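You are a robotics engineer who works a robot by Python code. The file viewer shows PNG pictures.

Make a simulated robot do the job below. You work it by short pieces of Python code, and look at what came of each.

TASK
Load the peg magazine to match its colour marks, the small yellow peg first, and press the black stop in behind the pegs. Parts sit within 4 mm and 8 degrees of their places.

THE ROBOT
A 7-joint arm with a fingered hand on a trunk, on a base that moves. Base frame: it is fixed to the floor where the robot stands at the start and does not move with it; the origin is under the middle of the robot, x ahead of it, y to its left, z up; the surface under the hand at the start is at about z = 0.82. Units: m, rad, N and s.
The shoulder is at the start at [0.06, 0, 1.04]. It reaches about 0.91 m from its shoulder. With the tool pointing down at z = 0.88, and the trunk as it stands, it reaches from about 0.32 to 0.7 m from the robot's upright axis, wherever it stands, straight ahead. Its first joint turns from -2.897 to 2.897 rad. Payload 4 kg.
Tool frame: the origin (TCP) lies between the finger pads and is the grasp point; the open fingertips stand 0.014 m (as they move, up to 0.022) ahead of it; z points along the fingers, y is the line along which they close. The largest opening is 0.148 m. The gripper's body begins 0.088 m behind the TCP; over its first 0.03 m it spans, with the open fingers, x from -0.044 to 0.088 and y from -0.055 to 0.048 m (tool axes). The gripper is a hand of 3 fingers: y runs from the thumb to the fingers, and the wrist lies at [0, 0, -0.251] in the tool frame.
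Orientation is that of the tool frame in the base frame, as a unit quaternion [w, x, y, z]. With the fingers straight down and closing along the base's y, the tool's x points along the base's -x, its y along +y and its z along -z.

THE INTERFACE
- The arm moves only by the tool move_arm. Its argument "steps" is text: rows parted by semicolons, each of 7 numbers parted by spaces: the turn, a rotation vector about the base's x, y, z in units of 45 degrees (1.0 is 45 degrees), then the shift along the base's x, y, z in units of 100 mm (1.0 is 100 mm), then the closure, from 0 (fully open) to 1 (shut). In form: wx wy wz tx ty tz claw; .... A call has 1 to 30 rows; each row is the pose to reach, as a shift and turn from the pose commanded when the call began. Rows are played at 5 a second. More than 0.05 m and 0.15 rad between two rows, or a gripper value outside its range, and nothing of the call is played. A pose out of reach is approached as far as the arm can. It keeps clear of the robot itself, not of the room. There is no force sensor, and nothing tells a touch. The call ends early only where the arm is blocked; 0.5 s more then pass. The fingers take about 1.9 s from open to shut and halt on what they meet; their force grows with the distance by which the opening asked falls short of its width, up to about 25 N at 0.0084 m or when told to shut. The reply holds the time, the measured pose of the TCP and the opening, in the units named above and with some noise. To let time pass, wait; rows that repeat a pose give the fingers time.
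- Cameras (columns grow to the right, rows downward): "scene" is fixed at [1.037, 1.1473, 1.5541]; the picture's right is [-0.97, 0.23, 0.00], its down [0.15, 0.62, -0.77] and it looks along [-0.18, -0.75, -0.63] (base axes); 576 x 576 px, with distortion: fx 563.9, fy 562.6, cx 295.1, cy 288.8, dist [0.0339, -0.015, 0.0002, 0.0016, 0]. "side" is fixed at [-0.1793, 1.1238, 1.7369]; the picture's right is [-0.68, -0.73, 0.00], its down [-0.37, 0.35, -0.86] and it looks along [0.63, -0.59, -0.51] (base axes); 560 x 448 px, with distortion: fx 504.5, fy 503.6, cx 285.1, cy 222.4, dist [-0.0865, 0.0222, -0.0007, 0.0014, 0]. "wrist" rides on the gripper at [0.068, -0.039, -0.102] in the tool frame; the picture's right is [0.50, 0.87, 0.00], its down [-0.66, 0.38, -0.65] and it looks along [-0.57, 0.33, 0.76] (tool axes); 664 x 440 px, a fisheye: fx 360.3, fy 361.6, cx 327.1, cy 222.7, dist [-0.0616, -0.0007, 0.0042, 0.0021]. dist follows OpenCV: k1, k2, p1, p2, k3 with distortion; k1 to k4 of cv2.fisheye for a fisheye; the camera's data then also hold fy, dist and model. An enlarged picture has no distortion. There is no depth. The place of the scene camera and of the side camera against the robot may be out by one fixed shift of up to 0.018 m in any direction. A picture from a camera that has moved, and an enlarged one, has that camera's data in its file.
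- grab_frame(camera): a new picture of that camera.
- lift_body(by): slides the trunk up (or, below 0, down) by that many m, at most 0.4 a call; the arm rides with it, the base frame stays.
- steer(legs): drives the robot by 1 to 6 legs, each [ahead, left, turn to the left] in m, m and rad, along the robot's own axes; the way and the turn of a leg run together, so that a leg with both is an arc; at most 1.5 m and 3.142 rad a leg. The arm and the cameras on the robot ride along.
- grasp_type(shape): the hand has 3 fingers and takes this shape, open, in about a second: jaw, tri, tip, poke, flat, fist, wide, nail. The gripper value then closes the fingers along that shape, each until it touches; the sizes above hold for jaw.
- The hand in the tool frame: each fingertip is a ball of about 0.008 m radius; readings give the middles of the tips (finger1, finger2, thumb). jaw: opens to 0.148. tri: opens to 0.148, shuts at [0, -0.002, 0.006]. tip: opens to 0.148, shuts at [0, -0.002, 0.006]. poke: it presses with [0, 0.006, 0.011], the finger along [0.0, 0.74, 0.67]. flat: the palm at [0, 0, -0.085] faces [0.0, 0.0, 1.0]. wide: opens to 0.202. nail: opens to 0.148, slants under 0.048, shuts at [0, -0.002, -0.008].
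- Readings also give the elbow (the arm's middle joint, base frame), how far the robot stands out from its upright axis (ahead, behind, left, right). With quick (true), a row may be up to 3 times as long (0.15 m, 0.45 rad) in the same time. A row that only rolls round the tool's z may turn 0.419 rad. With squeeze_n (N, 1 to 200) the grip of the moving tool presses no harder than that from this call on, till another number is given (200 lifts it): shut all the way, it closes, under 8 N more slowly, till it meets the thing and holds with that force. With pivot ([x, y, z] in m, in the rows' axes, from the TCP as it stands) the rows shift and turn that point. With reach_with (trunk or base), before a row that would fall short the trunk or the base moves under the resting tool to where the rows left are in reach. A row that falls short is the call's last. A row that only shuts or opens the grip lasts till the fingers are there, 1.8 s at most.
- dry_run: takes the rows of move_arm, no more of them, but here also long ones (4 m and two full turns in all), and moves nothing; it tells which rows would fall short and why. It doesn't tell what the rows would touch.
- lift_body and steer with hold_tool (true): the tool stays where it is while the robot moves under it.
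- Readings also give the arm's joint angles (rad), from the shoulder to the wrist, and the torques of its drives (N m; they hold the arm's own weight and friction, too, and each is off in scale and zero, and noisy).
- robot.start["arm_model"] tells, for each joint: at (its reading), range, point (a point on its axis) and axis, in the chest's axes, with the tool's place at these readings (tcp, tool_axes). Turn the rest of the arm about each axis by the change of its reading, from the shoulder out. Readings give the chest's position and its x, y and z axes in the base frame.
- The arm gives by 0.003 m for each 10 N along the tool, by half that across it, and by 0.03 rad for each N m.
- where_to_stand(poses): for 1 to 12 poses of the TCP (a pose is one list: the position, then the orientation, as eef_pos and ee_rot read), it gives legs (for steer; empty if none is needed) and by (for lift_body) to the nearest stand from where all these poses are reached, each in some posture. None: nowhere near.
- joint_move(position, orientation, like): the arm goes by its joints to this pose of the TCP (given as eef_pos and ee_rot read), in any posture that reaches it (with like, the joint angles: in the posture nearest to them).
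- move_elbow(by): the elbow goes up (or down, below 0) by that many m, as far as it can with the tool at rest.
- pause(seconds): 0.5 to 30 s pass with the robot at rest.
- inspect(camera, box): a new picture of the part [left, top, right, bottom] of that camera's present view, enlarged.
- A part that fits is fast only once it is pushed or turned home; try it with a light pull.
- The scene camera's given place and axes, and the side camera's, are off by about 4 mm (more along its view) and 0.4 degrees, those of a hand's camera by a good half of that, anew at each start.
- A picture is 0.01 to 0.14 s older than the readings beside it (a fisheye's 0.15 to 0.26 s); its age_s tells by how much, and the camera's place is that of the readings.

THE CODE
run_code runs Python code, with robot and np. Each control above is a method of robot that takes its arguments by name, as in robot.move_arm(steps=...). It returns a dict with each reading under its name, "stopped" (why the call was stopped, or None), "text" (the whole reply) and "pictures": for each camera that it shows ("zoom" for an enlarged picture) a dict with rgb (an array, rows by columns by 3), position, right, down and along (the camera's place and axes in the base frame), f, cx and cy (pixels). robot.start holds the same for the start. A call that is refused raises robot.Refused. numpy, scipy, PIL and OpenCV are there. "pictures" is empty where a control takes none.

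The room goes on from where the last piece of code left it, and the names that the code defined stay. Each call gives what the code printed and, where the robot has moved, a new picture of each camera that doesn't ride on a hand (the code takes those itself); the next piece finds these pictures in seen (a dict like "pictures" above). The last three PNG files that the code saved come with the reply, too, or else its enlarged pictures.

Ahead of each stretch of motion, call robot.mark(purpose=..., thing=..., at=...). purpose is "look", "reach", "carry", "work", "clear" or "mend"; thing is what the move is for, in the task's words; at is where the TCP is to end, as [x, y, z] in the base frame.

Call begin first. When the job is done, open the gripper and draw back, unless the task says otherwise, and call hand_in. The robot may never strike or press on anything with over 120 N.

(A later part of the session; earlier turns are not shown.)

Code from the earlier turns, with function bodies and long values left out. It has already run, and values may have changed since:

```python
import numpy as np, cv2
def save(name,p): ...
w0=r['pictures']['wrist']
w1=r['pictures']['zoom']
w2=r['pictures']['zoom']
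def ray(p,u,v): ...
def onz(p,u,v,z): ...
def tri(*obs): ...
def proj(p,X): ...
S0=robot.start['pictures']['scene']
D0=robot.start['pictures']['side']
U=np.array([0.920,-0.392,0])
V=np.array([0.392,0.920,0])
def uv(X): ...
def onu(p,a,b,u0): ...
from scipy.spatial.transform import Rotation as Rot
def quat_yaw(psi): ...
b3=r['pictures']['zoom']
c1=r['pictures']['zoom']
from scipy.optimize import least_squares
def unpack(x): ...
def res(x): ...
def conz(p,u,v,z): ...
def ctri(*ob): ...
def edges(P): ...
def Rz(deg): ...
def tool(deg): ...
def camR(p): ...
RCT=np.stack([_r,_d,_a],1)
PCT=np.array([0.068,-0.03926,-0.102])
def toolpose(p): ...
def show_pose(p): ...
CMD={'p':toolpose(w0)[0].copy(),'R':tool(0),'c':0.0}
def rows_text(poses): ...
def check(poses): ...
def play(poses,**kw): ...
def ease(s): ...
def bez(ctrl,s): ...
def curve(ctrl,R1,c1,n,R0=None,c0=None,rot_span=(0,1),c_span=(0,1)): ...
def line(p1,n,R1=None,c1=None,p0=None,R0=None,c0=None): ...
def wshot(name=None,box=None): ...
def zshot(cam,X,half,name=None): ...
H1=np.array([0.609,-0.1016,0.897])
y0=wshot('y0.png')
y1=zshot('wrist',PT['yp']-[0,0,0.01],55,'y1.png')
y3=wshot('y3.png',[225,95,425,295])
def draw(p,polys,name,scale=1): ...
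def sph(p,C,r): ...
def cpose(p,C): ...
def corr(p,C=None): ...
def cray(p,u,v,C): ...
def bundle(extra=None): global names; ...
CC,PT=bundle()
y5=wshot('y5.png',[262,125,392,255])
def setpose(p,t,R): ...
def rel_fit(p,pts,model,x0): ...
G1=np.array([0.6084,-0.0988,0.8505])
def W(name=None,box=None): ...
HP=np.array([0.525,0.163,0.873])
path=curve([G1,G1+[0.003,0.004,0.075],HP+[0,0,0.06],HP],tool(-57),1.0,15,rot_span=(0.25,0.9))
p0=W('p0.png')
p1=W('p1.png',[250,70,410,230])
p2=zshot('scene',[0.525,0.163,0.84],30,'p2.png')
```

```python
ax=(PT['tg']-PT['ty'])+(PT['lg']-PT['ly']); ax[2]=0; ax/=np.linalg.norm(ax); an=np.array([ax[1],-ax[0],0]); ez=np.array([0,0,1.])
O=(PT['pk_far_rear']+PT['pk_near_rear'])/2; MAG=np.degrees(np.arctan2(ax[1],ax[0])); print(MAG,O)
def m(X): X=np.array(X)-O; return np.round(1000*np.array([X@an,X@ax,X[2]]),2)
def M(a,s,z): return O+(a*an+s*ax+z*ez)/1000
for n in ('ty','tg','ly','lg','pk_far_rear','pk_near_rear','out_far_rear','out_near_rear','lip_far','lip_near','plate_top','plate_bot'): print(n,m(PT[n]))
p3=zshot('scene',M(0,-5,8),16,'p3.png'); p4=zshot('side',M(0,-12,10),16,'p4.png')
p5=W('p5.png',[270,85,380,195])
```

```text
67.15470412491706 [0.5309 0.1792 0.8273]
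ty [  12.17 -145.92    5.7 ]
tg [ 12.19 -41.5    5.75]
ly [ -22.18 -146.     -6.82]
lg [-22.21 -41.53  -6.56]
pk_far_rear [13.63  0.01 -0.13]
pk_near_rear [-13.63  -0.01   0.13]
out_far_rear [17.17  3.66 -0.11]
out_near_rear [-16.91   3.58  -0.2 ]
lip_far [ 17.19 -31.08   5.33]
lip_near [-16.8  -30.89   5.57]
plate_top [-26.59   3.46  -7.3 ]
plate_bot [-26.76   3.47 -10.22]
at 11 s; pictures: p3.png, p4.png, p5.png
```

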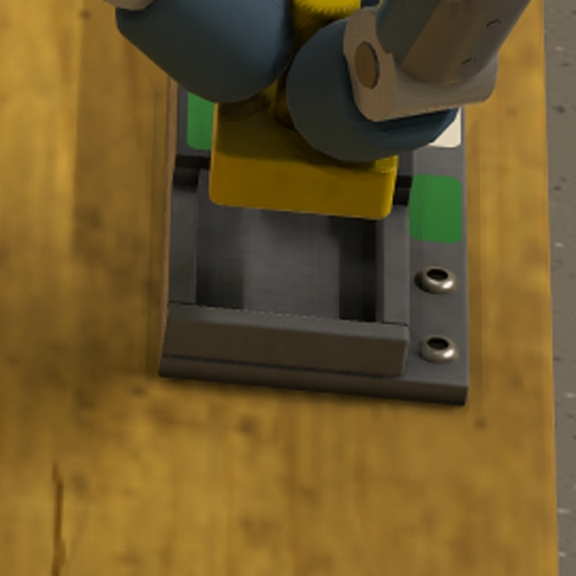

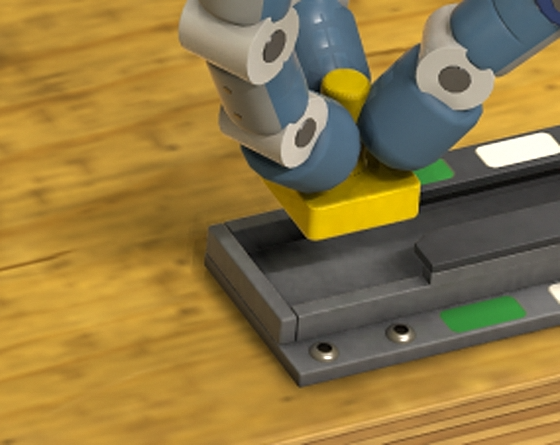

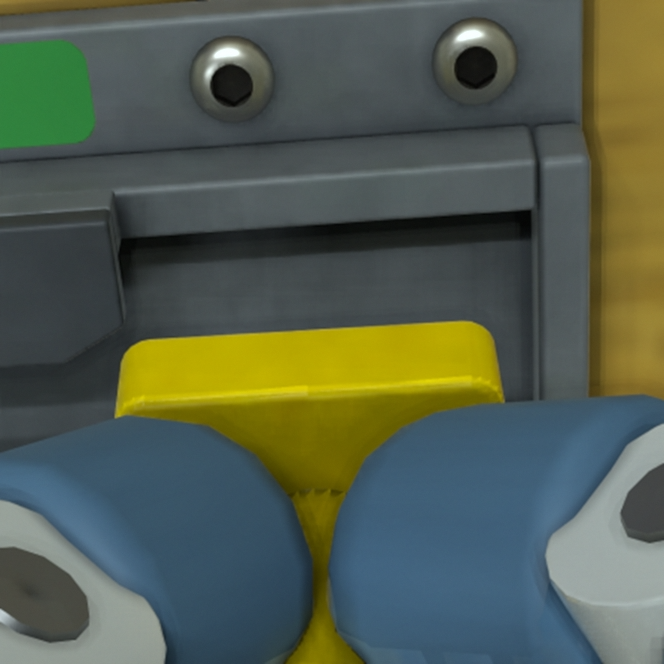

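```python
def boxpts(c,yaw,hx,hy,z0,z1,tilt=(0,0)):
    R=Rot.from_rotvec([tilt[0],tilt[1],0])*Rot.from_euler('z',yaw,degrees=True)
    return lambda a,s,z: M(*(np.array(c)+R.apply([a,s,z])))
def wfit(pairs,verbose=True):
    # correction of the wrist camera's pose (base axes) from magazine points
    def mod(p,x):
        q=corr(p); q['position']=q['position']+x[:3]; Rr=Rot.from_rotvec(x[3:6])
        for k in('right','down','along'): q[k]=Rr.apply(q[k])
        return q
    def rs(x):
        out=[x[:3]/0.004,x[3:6]/0.006]
        for p,X,u,v in pairs: out.append((proj(mod(p,x),M(*X))[0]-[u,v])/(p['f']/360*0.4))
        return np.concatenate(out)
    s=least_squares(rs,np.zeros(6),x_scale=0.001)
    if verbose: print('wfit',s.x,s.cost)
    return lambda p:mod(p,s.x)
LOW={'g':(-22.2,-41.5,-6.8),'w':(-22.2,-67.6,-6.8),'r':(-22.2,-93.7,-6.8),'b':(-22.2,-119.8,-6.8),'y':(-22.2,-145.9,-6.8)}
TOP={k:(12.2,v[1],5.7) for k,v in LOW.items()}
wf=wfit([(p5,(-13.6,0,0),533,210),(p5,(-13.6,-31,0),121,239),(p5,(-17,-31,5.6),107,222),(p5,(-9,-31,5.6),124,320),(p5,(-17,3.6,0),590,160),(p1,(-26.6,3.5,-7.1),480,68),
 (p0,LOW['g'],264,99),(p0,LOW['w'],209,107),(p0,LOW['r'],161,116),(p0,LOW['b'],119,125),(p0,LOW['y'],84,134.5),(p0,TOP['y'],95,198)])
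def pegfit(pairs,x0,free_size=False,h=13.0):
    def rs(x):
        f=boxpts(x[:3],x[3],0,0,0,0,tilt=np.radians(x[4:6])); hh=x[6]; out=[x[4:6]/1.5,[(hh-h)/(0.5 if free_size else 0.01)]]
        for q,(a,s,z),u,v in pairs:
            X=f(a*hh,s*hh,z); rng=(X-q['position'])@q['along']; out.append((proj(q,X)[0]-[u,v])*rng/q['f']*1000/0.2)
        return np.concatenate(out)
    s=least_squares(rs,np.r_[x0,0,0,h]); print('peg a,s,z,yaw,tilts,half',s.x.round(2),'cost',round(s.cost,1)); return s.x
q5,q1,q3,q4,q2=wf(p5),wf(p1),corr(p3),corr(p4),corr(p2)
Wp=[(q5,(-1,-1,0),122,342),(q5,(-1,1,0),492,320),(q5,(-1,-1,10),115,403),(q5,(-1,1,10),503,382),(q1,(0,0,30),306,578)]
Fp=[(q3,(1,1,0),209,204),(q3,(-1,1,0),392,219),(q4,(-1,1,0),312,241),(q4,(-1,-1,0),420,217),(q4,(-1,1,10),309,206),(q4,(-1,-1,10),419,184),(q4,(0,0,30),345,82),(q2,(0,0,30),312,148)]
pegfit(Wp,[0,-15,14,0]); pegfit(Fp,[0,-15,14,0],True); x=pegfit(Wp+Fp,[0,-15,14,0],True)
def overlay(q,x,name,hs=None,extra=[]):
    f=boxpts(x[:3],x[3],0,0,0,0,tilt=np.radians(x[4:6])); ha,hs_=(x[6],x[6]) if hs is None else hs
    sq=[(-ha,-hs_),(ha,-hs_),(ha,hs_),(-ha,hs_)]
    polys=[([f(a,s,z) for a,s in sq],(255,0,0)) for z in (0,10)]
    polys.append(([M(a,s,0) for a,s in [(-13.6,0),(13.6,0),(13.6,-31),(-13.6,-31)]],(0,255,0)))
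    polys.append(([M(a,s,5.6) for a,s in [(-17,-31),(17,-31),(17,-160),(-17,-160)]],(0,255,255)))
    draw(q,polys+extra,name)
overlay(q3,x,'p3.png');overlay(q4,x,'p4.png');overlay(q5,x,'p5.png')
```

```text
wfit [-0.001   0.0001 -0.0037  0.0004  0.0007  0.0026] 21.65153399511671
peg a,s,z,yaw,tilts,half [  1.98 -17.45  12.47  -1.08  -1.21  -1.15  13.  ] cost 2.7
peg a,s,z,yaw,tilts,half [ -0.34 -16.95  14.98  -3.29  -2.12   1.82  12.56] cost 39.6
peg a,s,z,yaw,tilts,half [  0.22 -17.15  14.68  -1.53  -1.53   0.52  12.62] cost 69.4
at 11 s; pictures: p3.png, p4.png, p5.png
```

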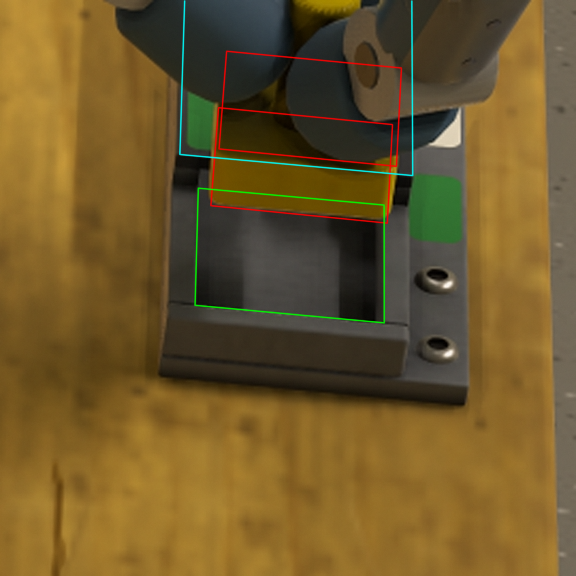

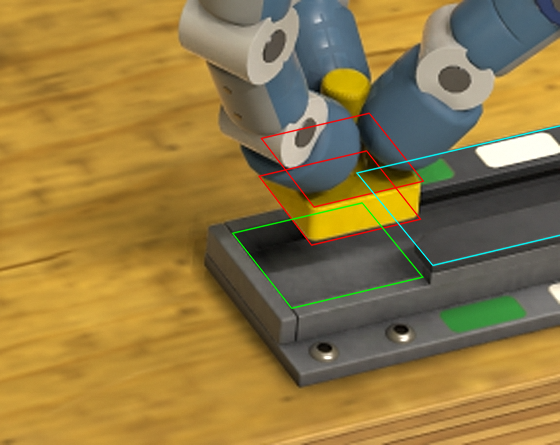

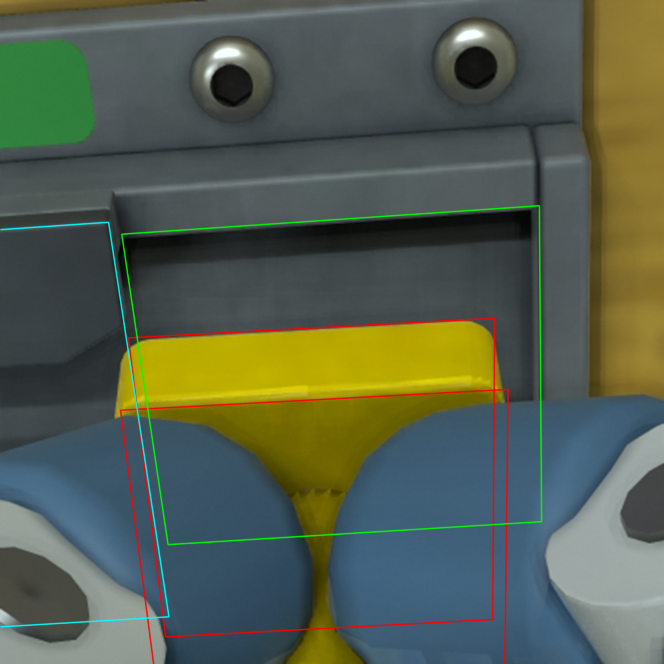

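```python
from scipy.ndimage import map_coordinates, gaussian_filter
def edge(p,A,B,w=8,n=30,sig=1.2):
    im=np.asarray(p['rgb']).astype(float); im=gaussian_filter(im,(sig,sig,0))
    A=np.array(A,float);B=np.array(B,float); t=(B-A)/np.linalg.norm(B-A); nn=np.array([-t[1],t[0]]); ks=np.arange(-w,w+0.01,0.25); pts=[]
    for s in np.linspace(0,1,n):
        P=A+(B-A)*s; xy=P[None]+ks[:,None]*nn
        pr=np.stack([map_coordinates(im[...,c],[xy[:,1],xy[:,0]],order=1,mode='nearest') for c in range(3)],1)
        g=np.linalg.norm(pr[4:]-pr[:-4],axis=1); i=g.argmax(); lo,hi=max(0,i-6),min(len(g),i+7); ww=np.clip(g[lo:hi]-0.5*g[i],0,None)
        pts.append((s,(ks[2:-2][lo:hi]*ww).sum()/max(ww.sum(),1e-9)))
    pts=np.array(pts); keep=np.ones(n,bool)
    for _ in range(4):
        c=np.polyfit(pts[keep,0],pts[keep,1],1); e=pts[:,1]-np.polyval(c,pts[:,0]); keep=np.abs(e)<max(0.4,2*np.median(np.abs(e)))
    return A+c[1]*nn,B+(c[0]+c[1])*nn,round(float(e[keep].std()),2)
def eline(q,A,B,z,w=8):
    a,b,sd=edge(q,A,B,w); Pa,Pb=onz(q,*a,O[2]+z/1000),onz(q,*b,O[2]+z/1000); ma,mb=m(Pa),m(Pb)
    ang=(np.degrees(np.arctan2(mb[1]-ma[1],mb[0]-ma[0]))+45)%90-45
    print(a.round(1),b.round(1),sd,'->',ma[:2],mb[:2],'ang',round(ang,2)); return ma,mb,ang
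print('wall');eline(q5,(135,238),(520,211),0)
print('rear');eline(q5,(536,225),(539,390),0,6)
print('peg bottom');eline(q5,(155,339),(465,321),14.7)
print('peg rear (scene)');eline(q3,(225,206),(378,218),14.7)
print('rear wall (scene)');eline(q3,(205,306),(375,320),0,4)
print('peg near (side)');eline(q4,(325,238),(410,219),14.7,5)
print('wall (side)');eline(q4,(305,305),(415,279),0,4)
```

```text
wall
[134.9 236.7] [519.9 209.7] 0.17 -> [-13.29 -30.02] [-13.35  -1.4 ] ang 0.12
rear
[530.6 225.1] [536.8 390. ] 0.89 -> [-12.11  -0.63] [ 1.54 -0.26] ang 1.55
peg bottom
[155.  338.6] [465.  320.2] 0.13 -> [-12.3  -27.63] [-12.14  -6.22] ang -0.43
peg rear (scene)
[225.1 205. ] [377.9 219.4] 0.23 -> [11.12 -4.5 ] [-10.74  -4.38] ang -0.31
rear wall (scene)
[205. 306.] [374.8 322.2] 0.21 -> [12.09  0.11] [-12.32   0.24] ang -0.31
peg near (side)
[325.  238.1] [409.8 218.3] 0.1 -> [-11.45  -7.88] [-11.46 -27.85] ang -0.03
wall (side)
[304.5 302.7] [414.4 276.6] 0.16 -> [-13.1  -3.5] [-13.1 -29.5] ang 0.0
at 11 s; pictures: none, as the robot has not moved
```

```python
T=CMD['p']+(-0.2*an+1.9*ax-13.0*ez)/1000
r=play(line(T,3,R1=tool(-56.8)))
p0=W(); p5=W('p5.png',[270,85,380,195]); p3=zshot('scene',M(0,-5,8),16,'p3.png'); p4=zshot('side',M(0,-12,10),16,'p4.png')
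```

```text
{'stopped': None, 'time_s': 11.9, 'eef_pos': [0.5259, 0.1649, 0.8582], 'ee_rot': [-0.002, 0.477, 0.879, 0.002], 'grip_width': 0.0082, 'joint angles': [-0.424, 0.62, -0.117, 1.665, 0.098, 0.862, -0.311], 'joint torques': [0.48, -15.26, -0.59, -5.18, 0.05, 0.0, -0.04], 'fingertips': [[0.0077, 0.0055, 0.0052], [-0.0088, 0.005, 0.0049], [0.0001, -0.0101, 0.006]]}
at 12 s; pictures: scene, side, p5.png, p3.png, p4.png
```

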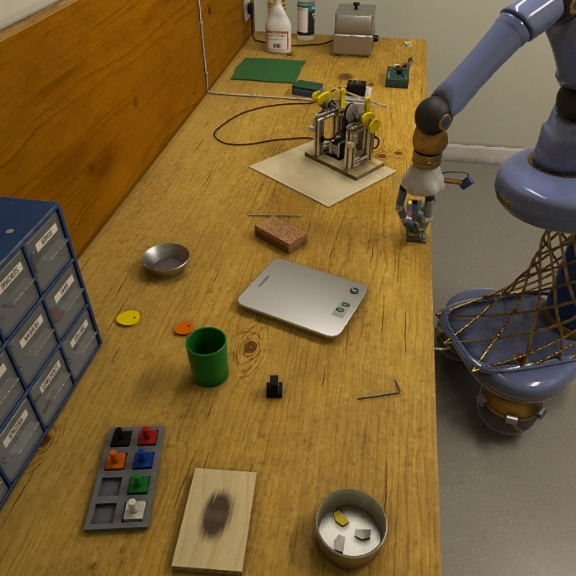

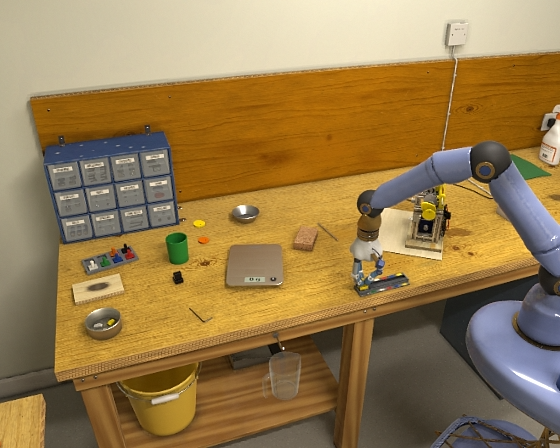

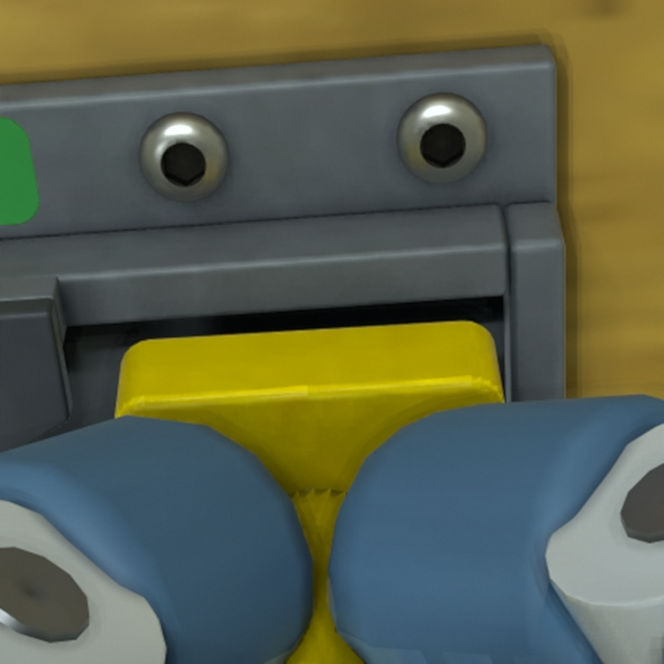

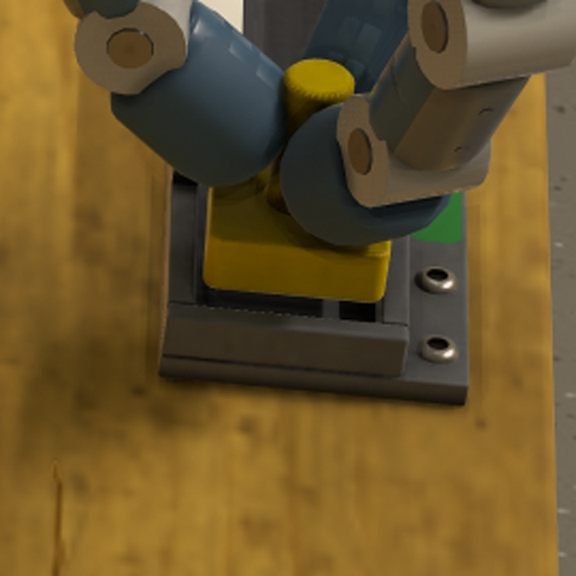

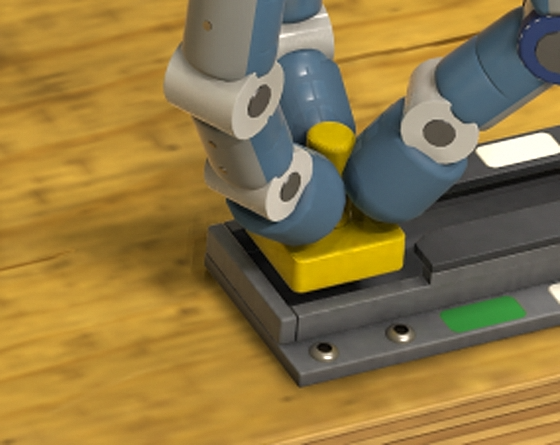

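```python
wf=wfit([(p5,(-13.6,0,0),505,294),(p5,(-13.6,-31,0),65,327),(p5,(-17,-31,5.6),51,297),(p5,(-9,-31,5.6),73,418),(p5,(-17,3.6,0),565,238),(p5,(-26.6,3.5,-7.1),555,52)])
q5,q3,q4=wf(p5),corr(p3),corr(p4)
print('wall');eline(q5,(80,326),(490,295),0)
print('peg bottom');eline(q5,(155,339),(465,321),1.7)
print('peg rear (scene)');eline(q3,(220,289),(370,303),1.7)
print('peg near (side)');eline(q4,(308,292),(392,272),1.7,5)
def side_a(q,u,v,s):
    o,d=ray(q,u,v); t=((O+ax*s/1000-o)@ax)/(d@ax); return m(o+t*d)
a,b,_=edge(q3,(205,245),(203,278),6); print('left',side_a(q3,*a,-3),side_a(q3,*b,-3))
a,b,_=edge(q3,(390,258),(386,290),6); print('right',side_a(q3,*a,-3),side_a(q3,*b,-3))
x=pegfit([(q5,(-1,-1,0),122,342),(q5,(-1,1,0),492,320),(q5,(-1,-1,10),115,403),(q5,(-1,1,10),503,382)],[0,-15,2,0],h=12.7)
overlay(q3,[0,-14.3,1.7,0,0,0,12.9],'p3.png');overlay(q5,[0,-14.3,1.7,0,0,0,12.9],'p5.png')
```

```text
wfit [-0.0001  0.0009 -0.003   0.0035  0.0046 -0.0008] 38.43894078761472
wall
[ 79.9 324.5] [490.  295.5] 0.11 -> [-13.02 -30.15] [-13.14  -1.51] ang 0.24
peg bottom
[155.  338.4] [464.9 319.9] 0.1 -> [-12.43 -24.83] [-12.27  -3.36] ang -0.43
peg rear (scene)
[220.  288.8] [370.  302.9] 0.22 -> [10.17 -2.18] [-11.4   -2.11] ang -0.19
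peg near (side)
[307.8 291.1] [391.8 271. ] 0.12 -> [-11.73  -4.84] [-11.67 -24.72] ang 0.17
left [13.3  -3.    8.49] [12.9  -3.    2.75]
right [-13.14  -3.     9.18] [-13.2  -3.    3.6]
peg a,s,z,yaw,tilts,half [  0.26 -14.46   2.31  -1.02  -0.99  -1.99  12.7 ] cost 2.2
at 12 s; pictures: p3.png, p5.png
```

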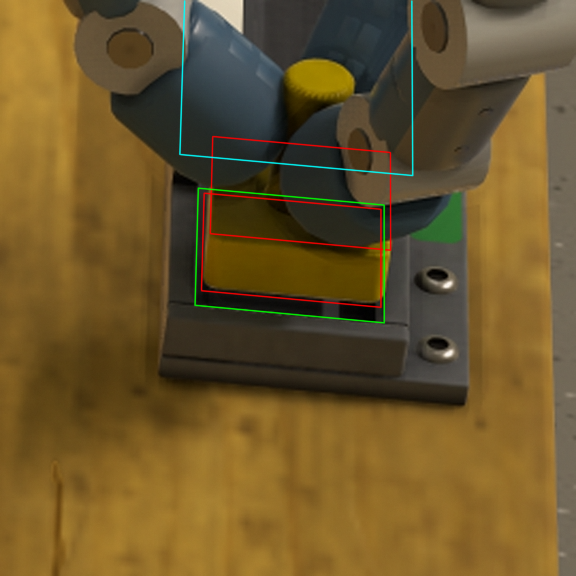

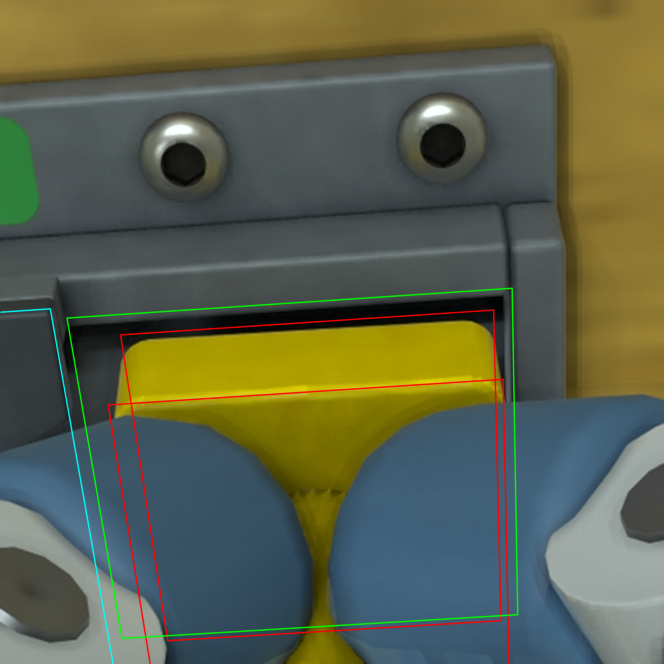

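```python
T=CMD['p']+(-0.9*ax-9.6*ez)/1000
r=play(line(T,3))
p5=W('p5.png',[270,85,380,195]); p3=zshot('scene',M(0,-5,8),16,'p3.png'); p4=zshot('side',M(0,-12,10),16,'p4.png'); print(CMD['p'])
```

```text
{'stopped': None, 'time_s': 13.0, 'eef_pos': [0.5243, 0.1633, 0.8512], 'ee_rot': [0.0, 0.477, 0.879, -0.001], 'grip_width': 0.0082, 'joint angles': [-0.426, 0.634, -0.119, 1.674, 0.093, 0.841, -0.307], 'joint torques': [-0.01, -13.65, -0.83, -4.76, 0.02, 0.08, 0.01], 'fingertips': [[0.0086, 0.0037, 0.0049], [-0.0088, 0.005, 0.0049], [0.0001, -0.0101, 0.006]]}
[0.5252 0.164  0.8504]
at 13 s; pictures: scene, side, p5.png, p3.png, p4.png
```

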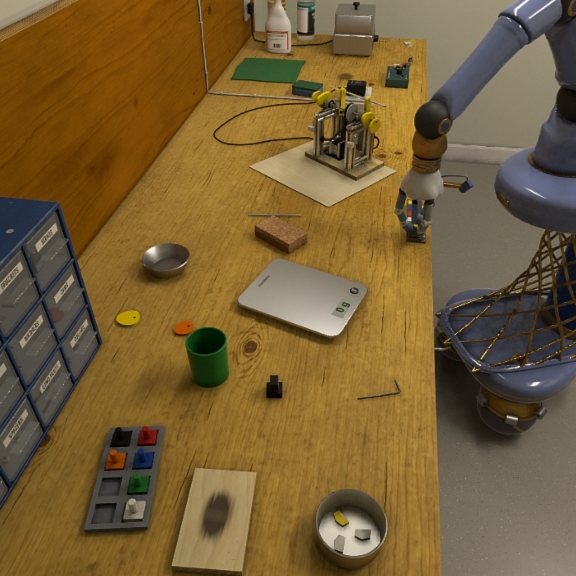

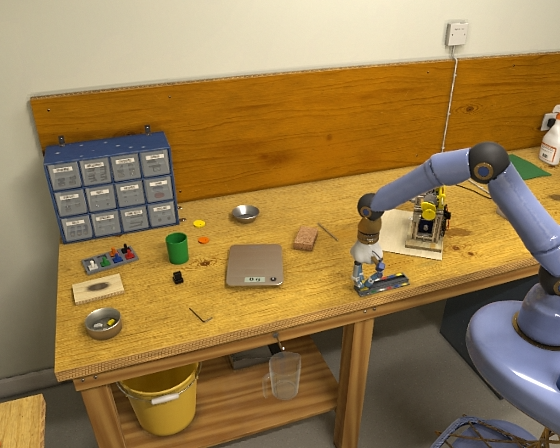

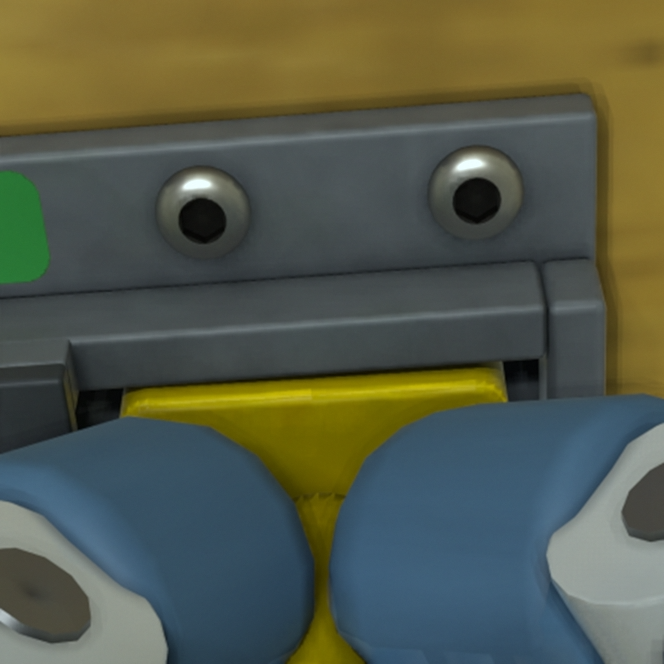

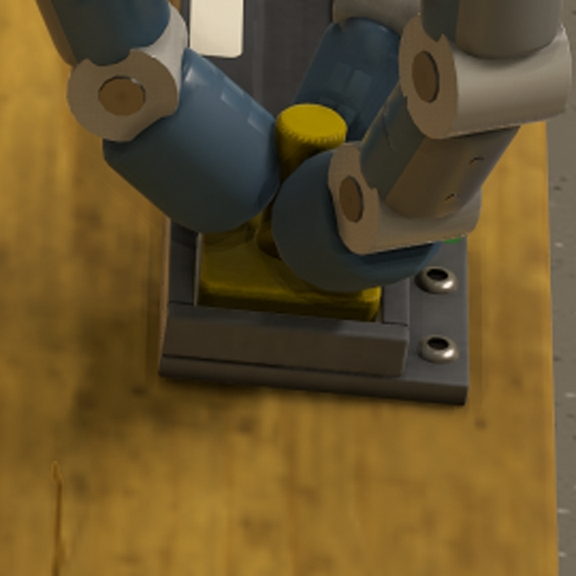

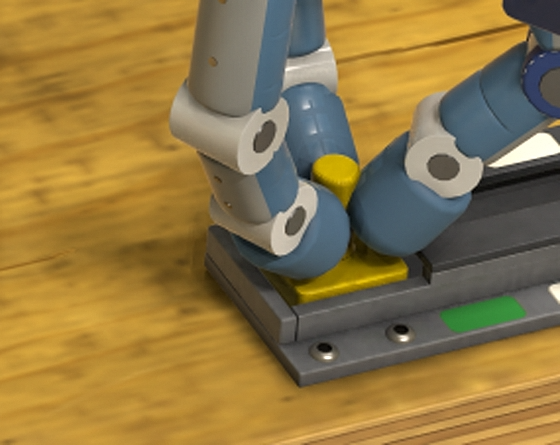

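```python
SEAT=CMD['p'].copy()
print('top edge (side)');eline(corr(p4),(305,291),(398,268),3.3,4)
robot.mark(purpose='work',thing='small yellow peg',at=list(SEAT-0.1305*ax))
r=play(line(SEAT-0.014*ax+[0,0,0.0002],4))
p5=W('p5.png',[270,85,380,195]); p3=zshot('scene',M(0,-25,8),20,'p3.png'); p4=zshot('side',M(0,-25,10),16,'p4.png'); print(CMD['p'])
```

```text
top edge (side)
[305.  291.2] [398.5 269.9] 0.2 -> [-13.32  -3.23] [-13.58 -25.13] ang -0.68
{'stopped': None, 'time_s': 14.0, 'eef_pos': [0.5205, 0.1512, 0.8503], 'ee_rot': [0.0, 0.477, 0.879, -0.002], 'grip_width': 0.0081, 'joint angles': [-0.407, 0.609, -0.12, 1.714, 0.093, 0.824, -0.33], 'joint torques': [0.01, -14.69, -0.91, -5.23, -0.03, 0.16, 0.03], 'fingertips': [[0.008, 0.0048, 0.0046], [-0.0088, 0.005, 0.0049], [0.0001, -0.0101, 0.006]]}
[0.5198 0.1511 0.8506]
at 14 s; pictures: scene, side, p5.png, p3.png, p4.png
```

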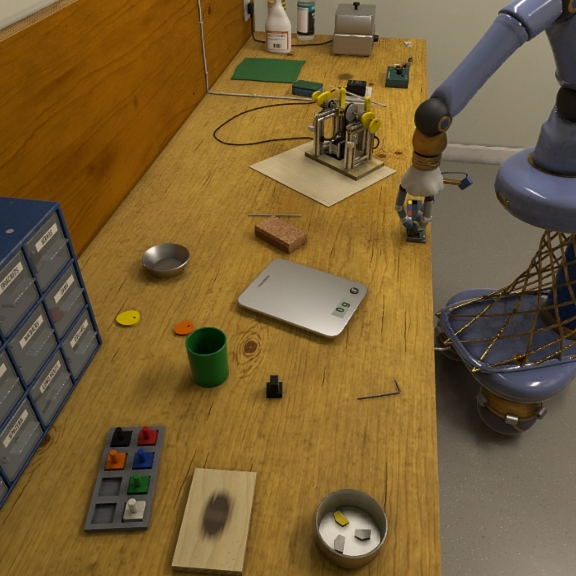

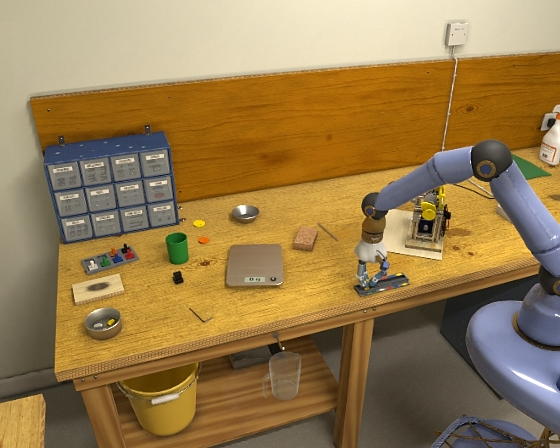

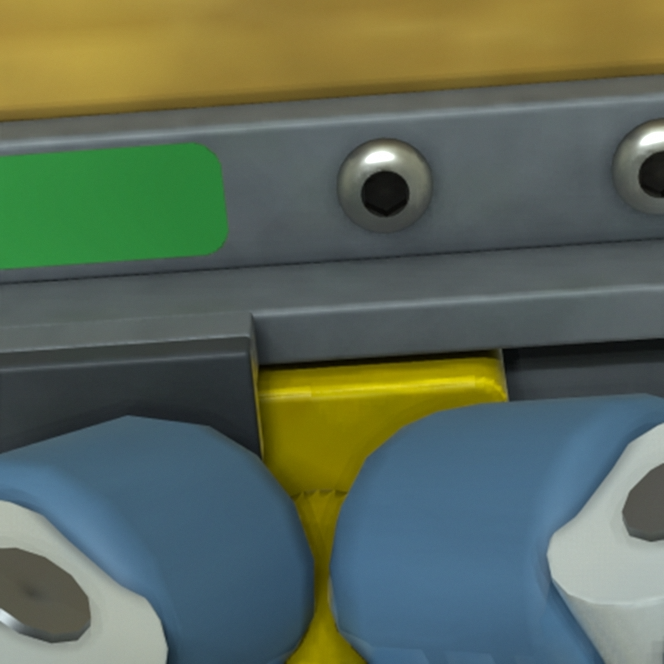

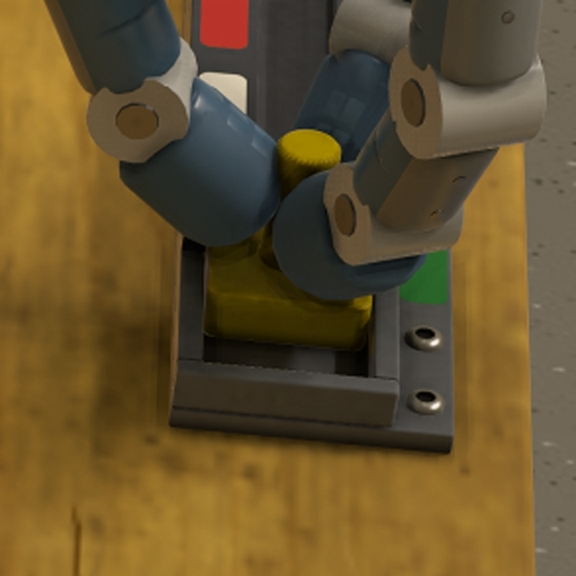

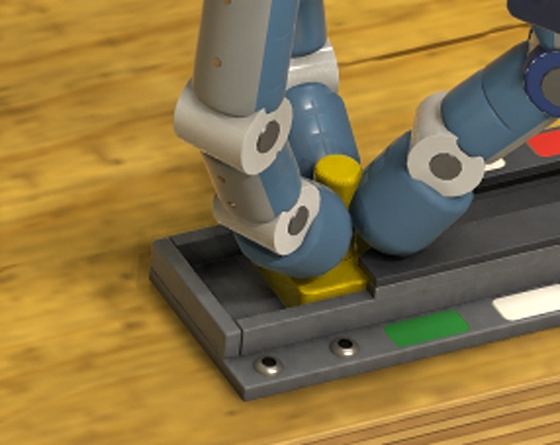

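```python
r=play(line(SEAT-0.1308*ax-0.0004*an+[0,0,0.0002],11))
p0=W('p0.png'); p5=W('p5.png',[250,85,390,225]); p4=zshot('side',M(0,-140,10),16,'p4.png'); print(CMD['p'])
```

```text
{'stopped': None, 'time_s': 16.5, 'eef_pos': [0.4741, 0.045, 0.8496], 'ee_rot': [0.0, 0.477, 0.879, 0.0], 'grip_width': 0.0081, 'joint angles': [-0.215, 0.459, -0.131, 1.991, 0.091, 0.698, -0.55], 'joint torques': [1.45, -11.17, -1.39, -4.21, -0.26, 0.05, -0.04], 'fingertips': [[0.0088, 0.0047, 0.0052], [-0.0088, 0.005, 0.0049], [0.0001, -0.0101, 0.006]]}
[0.4741 0.0436 0.8506]
at 17 s; pictures: scene, side, p0.png, p5.png, p4.png
```

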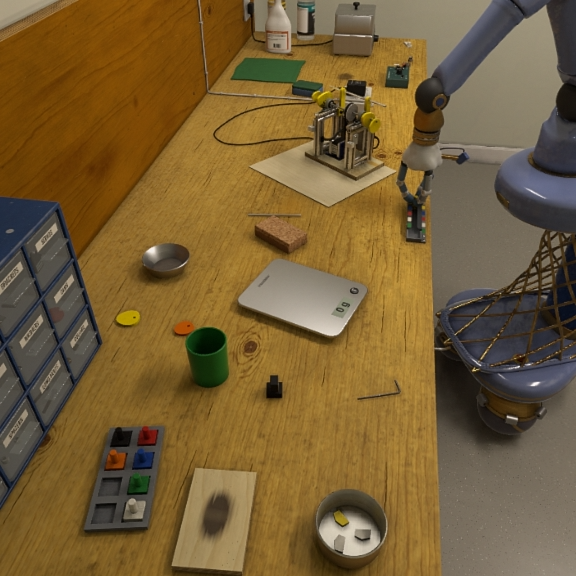

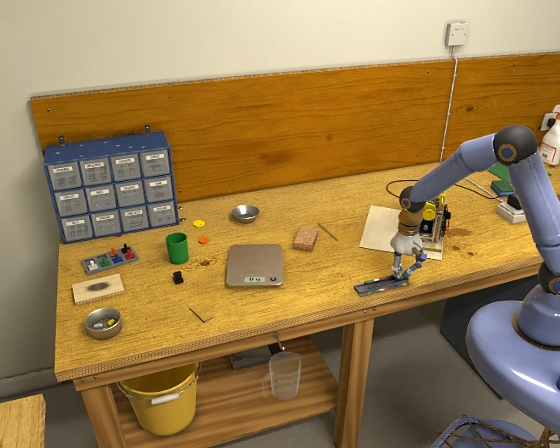

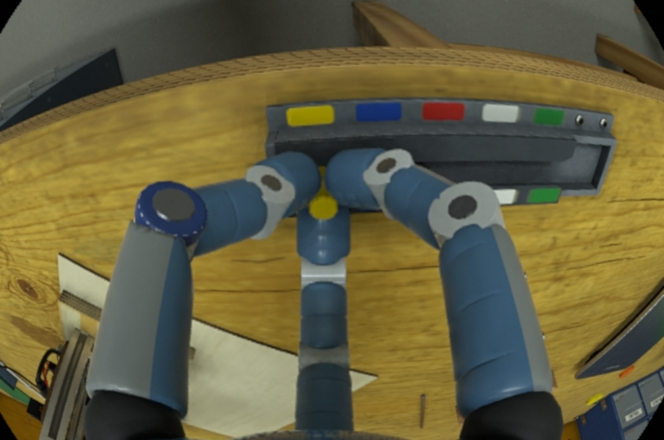

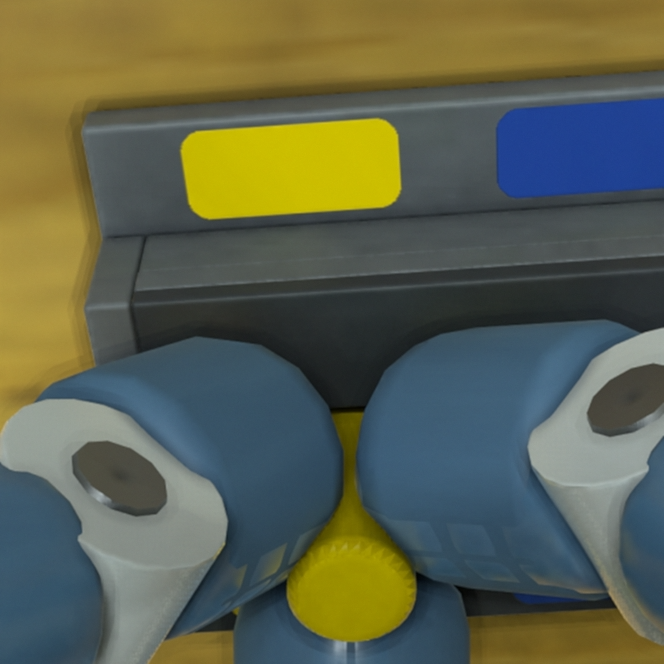

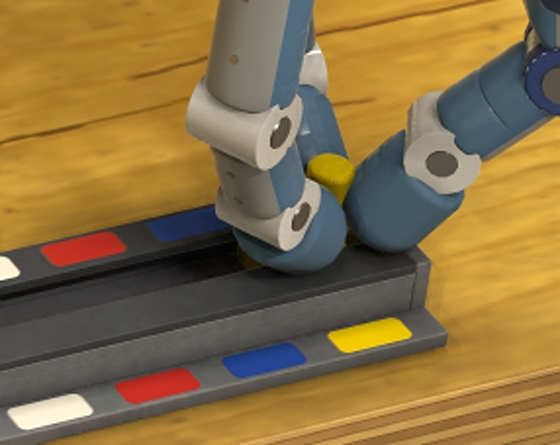

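```python
print('yellow top',m(onz(corr(p4),331,167,O[2]+0.0234)))
P=CMD['p'].copy()
robot.mark(purpose='clear',thing='small yellow peg',at=list(P+[0,0,0.05]))
path=[(P,CMD['R'],0.82)]+line(P+[0,0,0.05],4,c0=0.82,c1=0.80)
r=play(path)
p4=zshot('side',M(0,-140,10),16,'p4.png'); p3=zshot('scene',M(0,-120,8),24,'p3.png')
Sc,Dc=corr(S0),corr(D0)
def ony(p,a,b,y0):
    o,d=ray(p,a,b); return (o+d*(y0-o[1])/d[1]).round(3)
print('skirt',[ony(Sc,*q,0) for q in [(444,343),(470,303),(490,295),(520,280),(535,258),(545,230)]])
print('disc',[ony(Sc,*q,0) for q in [(494,185),(497,170),(500,200)]])
print('jug',[uv(onu(Dc,*q,0.335)) for q in [(263,380),(270,355),(301,355),(297,395),(285,400)]])
print('bucket',[uv(onu(Dc,*q,0.45)) for q in [(168,398),(168,433)]], [uv(onz(Dc,168,433,z)) for z in (0.2,0.25,0.3)])
j1=robot.inspect(camera='side',box=[240,320,380,448])['pictures']['zoom']; save('j1.png',j1)
```

```text
yellow top [  -0.67 -145.32   23.4 ]
{'stopped': None, 'time_s': 18.7, 'eef_pos': [0.4724, 0.0433, 0.9003], 'ee_rot': [0.0, 0.477, 0.879, -0.002], 'grip_width': 0.0288, 'joint angles': [-0.223, 0.356, -0.141, 1.955, 0.063, 0.834, -0.527], 'joint torques': [0.12, -11.51, -0.5, -5.63, 0.06, 0.15, -0.01], 'fingertips': [[0.0191, 0.0108, 0.0056], [-0.0193, 0.0113, 0.006], [0.0002, -0.0232, 0.0068]]}
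skirt [array([0.272, 0.   , 0.252]), array([0.215, 0.   , 0.413]), array([0.154, 0.   , 0.433]), array([0.065, 0.   , 0.476]), array([0.038, 0.   , 0.555]), array([0.037, 0.   , 0.654])]
disc [array([0.236, 0.   , 0.825]), array([0.239, 0.   , 0.869]), array([0.207, 0.   , 0.776])]
jug [array([0.335, 0.695, 0.647]), array([0.335, 0.673, 0.738]), array([0.335, 0.581, 0.707]), array([0.335, 0.591, 0.544]), array([0.335, 0.629, 0.537])]
bucket [array([0.45 , 0.957, 0.544]), array([0.45 , 0.977, 0.387])] [array([0.596, 0.977, 0.2  ]), array([0.557, 0.977, 0.25 ]), array([0.518, 0.977, 0.3  ])]
at 19 s; pictures: scene, side, p4.png, p3.png, j1.png
```

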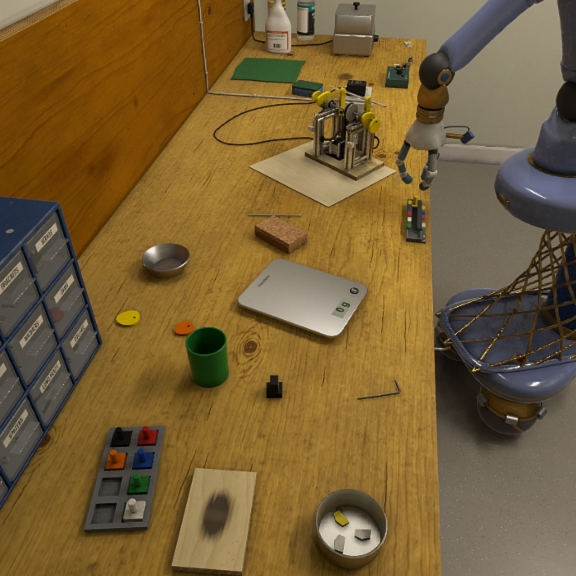

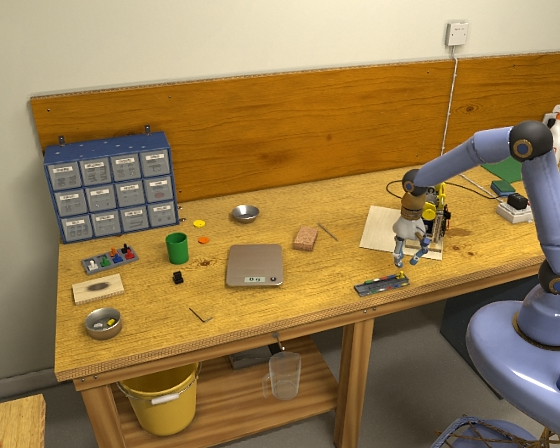

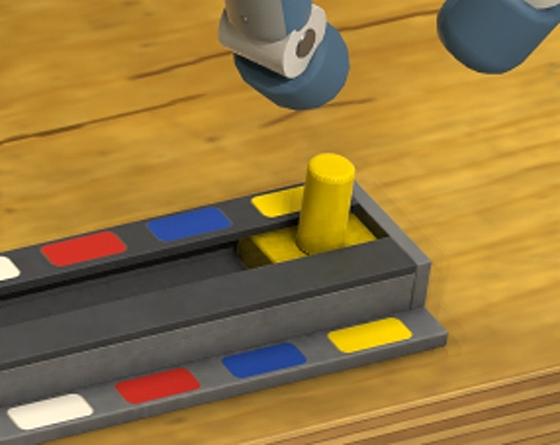

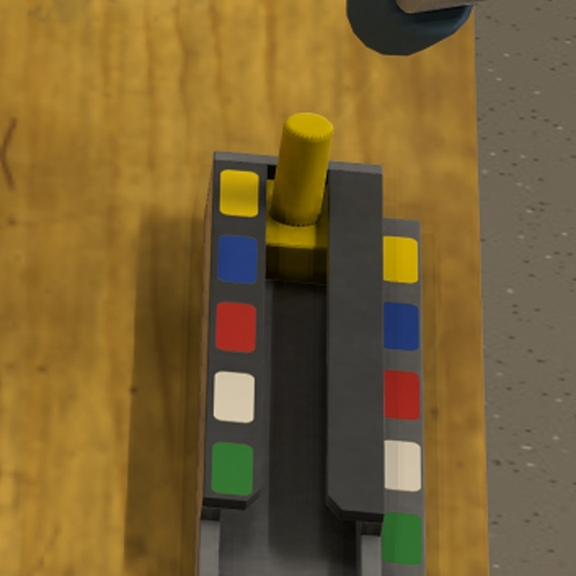

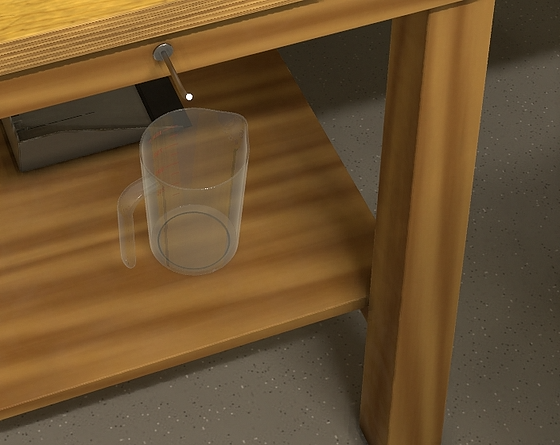

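```python
robot.mark(purpose='reach',thing='blue peg',at=[1.1468,0.630,0.85])
r=robot.lift_body(by=0.1); print(r['text'])
Xs=0.15*U+0.84*V; th=-0.40
al=Rot.from_euler('z',-th/2).apply(Xs)/np.sinc(th/2/np.pi); print(Xs,al)
r=robot.steer(legs=[[float(al[0]),float(al[1]),th]]); print(r['text'])
rx=r['robot x, y, heading']; print(uv([rx[0],rx[1],0]))
```

```text
time_s: 20.5
eef_pos: [0.4718, 0.043, 1.0013]
ee_rot: [0.0, 0.477, 0.879, -0.002]
grip_width: 0.0288
shape: jaw
fingertips: [[0.0191, 0.0108, 0.0056], [-0.0193, 0.0113, 0.006], [0.0002, -0.0232, 0.0068]]
joint angles: [-0.244, 0.358, -0.168, 1.953, 0.075, 0.838, -0.538]
joint torques: [0.04, -12.31, -0.68, -5.62, -0.01, 0.15, 0.02]
elbow: [0.2084, 0.0317, 1.4404]
trunk travel left (down, up): [-0.575, 0.015]
robot x, y, heading: [0.0008, 0.0025, 0.0]
stands out: [0.533, 0.34, 0.32, 0.31]
chest position: [0.0007, 0.0005, 1.1375]
chest axes: [[1.0, 0.0, 0.0], [0.0, 1.0, -0.0001], [0.0, 0.0001, 1.0]]
[0.4673 0.714  0.    ] [0.3182 0.7979 0.    ]
time_s: 25.2
eef_pos: [0.9014, 0.5956, 1.0006]
ee_rot: [0.0, 0.629, 0.777, -0.002]
grip_width: 0.0288
shape: jaw
fingertips: [[0.0191, 0.0108, 0.0056], [-0.0193, 0.0113, 0.006], [0.0002, -0.0232, 0.0068]]
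joint angles: [-0.244, 0.356, -0.166, 1.953, 0.075, 0.84, -0.538]
joint torques: [0.18, -12.06, -0.69, -5.33, 0.0, 0.11, 0.02]
elbow: [0.6518, 0.6814, 1.4389]
trunk travel left (down, up): [-0.573, 0.017]
robot x, y, heading: [0.4438, 0.7279, -0.371]
stands out: [0.533, 0.338, 0.321, 0.302]
chest position: [0.4445, 0.725, 1.1382]
chest axes: [[0.9339, -0.3576, -0.0001], [0.3576, 0.9339, -0.0003], [0.0002, 0.0002, 1.0]]
[0.123 0.844 0.   ]
at 25 s; pictures: scene, side
```

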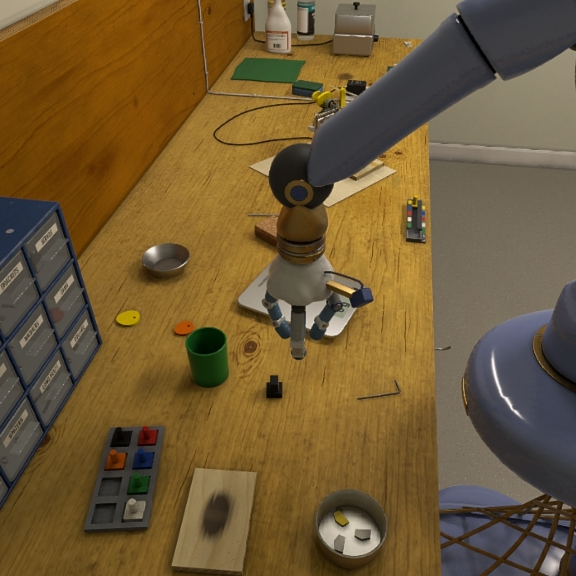

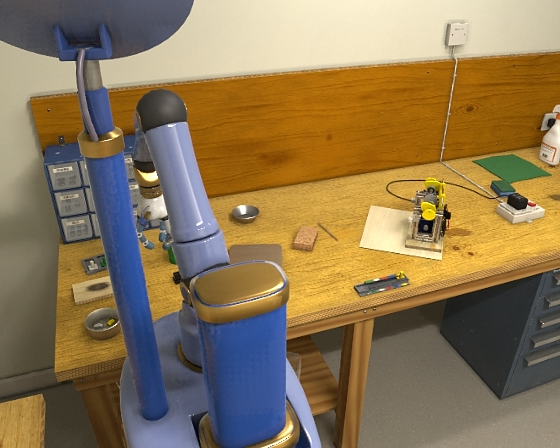

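```python
r=robot.steer(legs=[[0.04,0.0,0.0]]); print(r['text'])
rx=r['robot x, y, heading']; print(uv([rx[0],rx[1],0]))
p=wshot('k0.png'); t,R=show_pose(p)
```

```text
time_s: 26.2
eef_pos: [0.9374, 0.5798, 1.0014]
ee_rot: [0.0, 0.63, 0.777, -0.002]
grip_width: 0.0288
shape: jaw
fingertips: [[0.0191, 0.0108, 0.0056], [-0.0193, 0.0113, 0.006], [0.0002, -0.0232, 0.0068]]
joint angles: [-0.244, 0.356, -0.166, 1.953, 0.075, 0.84, -0.538]
joint torques: [0.12, -12.2, -0.72, -5.15, 0.02, -0.02, 0.01]
elbow: [0.6904, 0.6646, 1.4415]
trunk travel left (down, up): [-0.574, 0.016]
robot x, y, heading: [0.4827, 0.7068, -0.368]
stands out: [0.533, 0.318, 0.32, 0.302]
chest position: [0.4818, 0.7097, 1.1381]
chest axes: [[0.9332, -0.3593, 0.0003], [0.3593, 0.9332, -0.0001], [-0.0003, 0.0002, 1.0]]
[0.167 0.839 0.   ]
tcp [0.939  0.58   1.0021] yaw,tiltY,tiltX [-78.16   0.07  -0.12]
at 26 s; pictures: scene, side, k0.png
```

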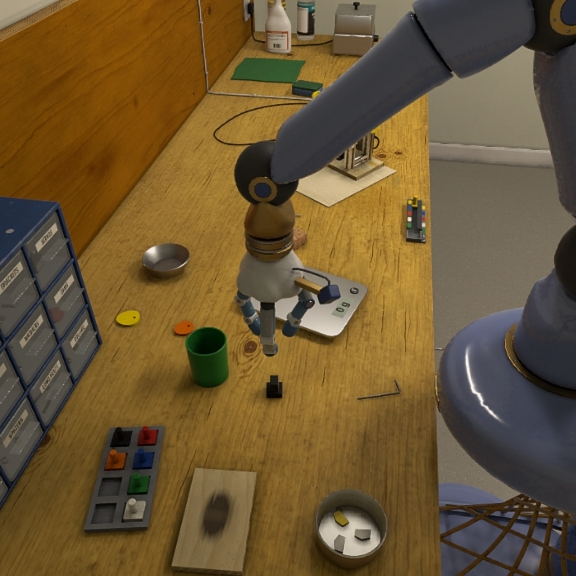

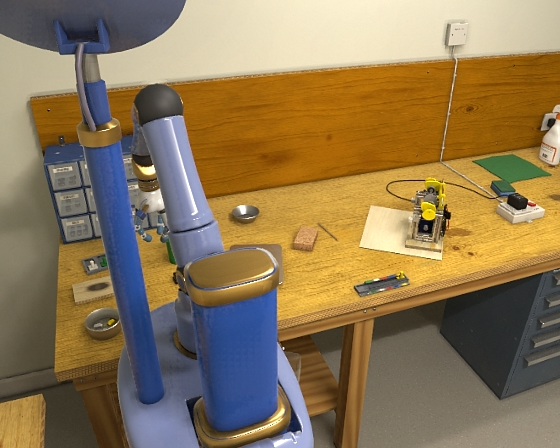

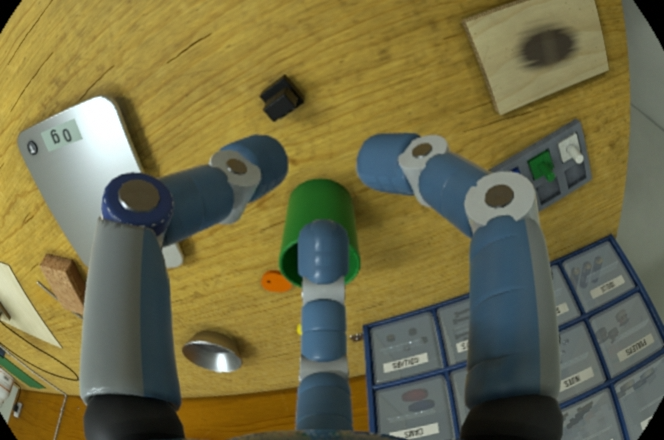

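```python
CMD['p']=np.array([0.9382,0.580,1.0015]); CMD['R']=tool(-78.05)
k1=W('k1.png',[252,68,312,128]); k2=W('k2.png',[505,115,605,215])
print('stop pred',proj(corr(k1),PT['stop']),'white pred',proj(corr(k2),PT['white']),'green',proj(corr(k2),PT['green']))
print('cabinet',[uv(onz(Sc,*q,0.818)) for q in [(102,343),(0,505)]],'cup',uv(onz(Sc,209,372,0.818)))
for nm,P,ps in [('blue',PT['blue'],-101),('white',PT['white'],-101),('white up',PT['white']+[0,0,0.05],-101),('pocket',M(0,-15,23),-203),('blue place',M(0,-120,23),-203)]:
    d=robot.dry_run(steps=rows_text([(P,tool(ps),0.8)])); print(nm,d['text'].split('\n')[0])
```

```text
stop pred [[329.8579 400.3796]] white pred [[423.5861 316.8855]] green [[238.1314 409.9819]]
cabinet [array([0.98 , 0.802, 0.818]), array([0.982, 1.125, 0.818])] cup [0.765 0.838 0.818]
blue every row is in reach
white every row is in reach
white up every row is in reach
pocket every row is in reach
blue place every row is in reach
at 26 s; pictures: scene, side, k1.png, k2.png
```

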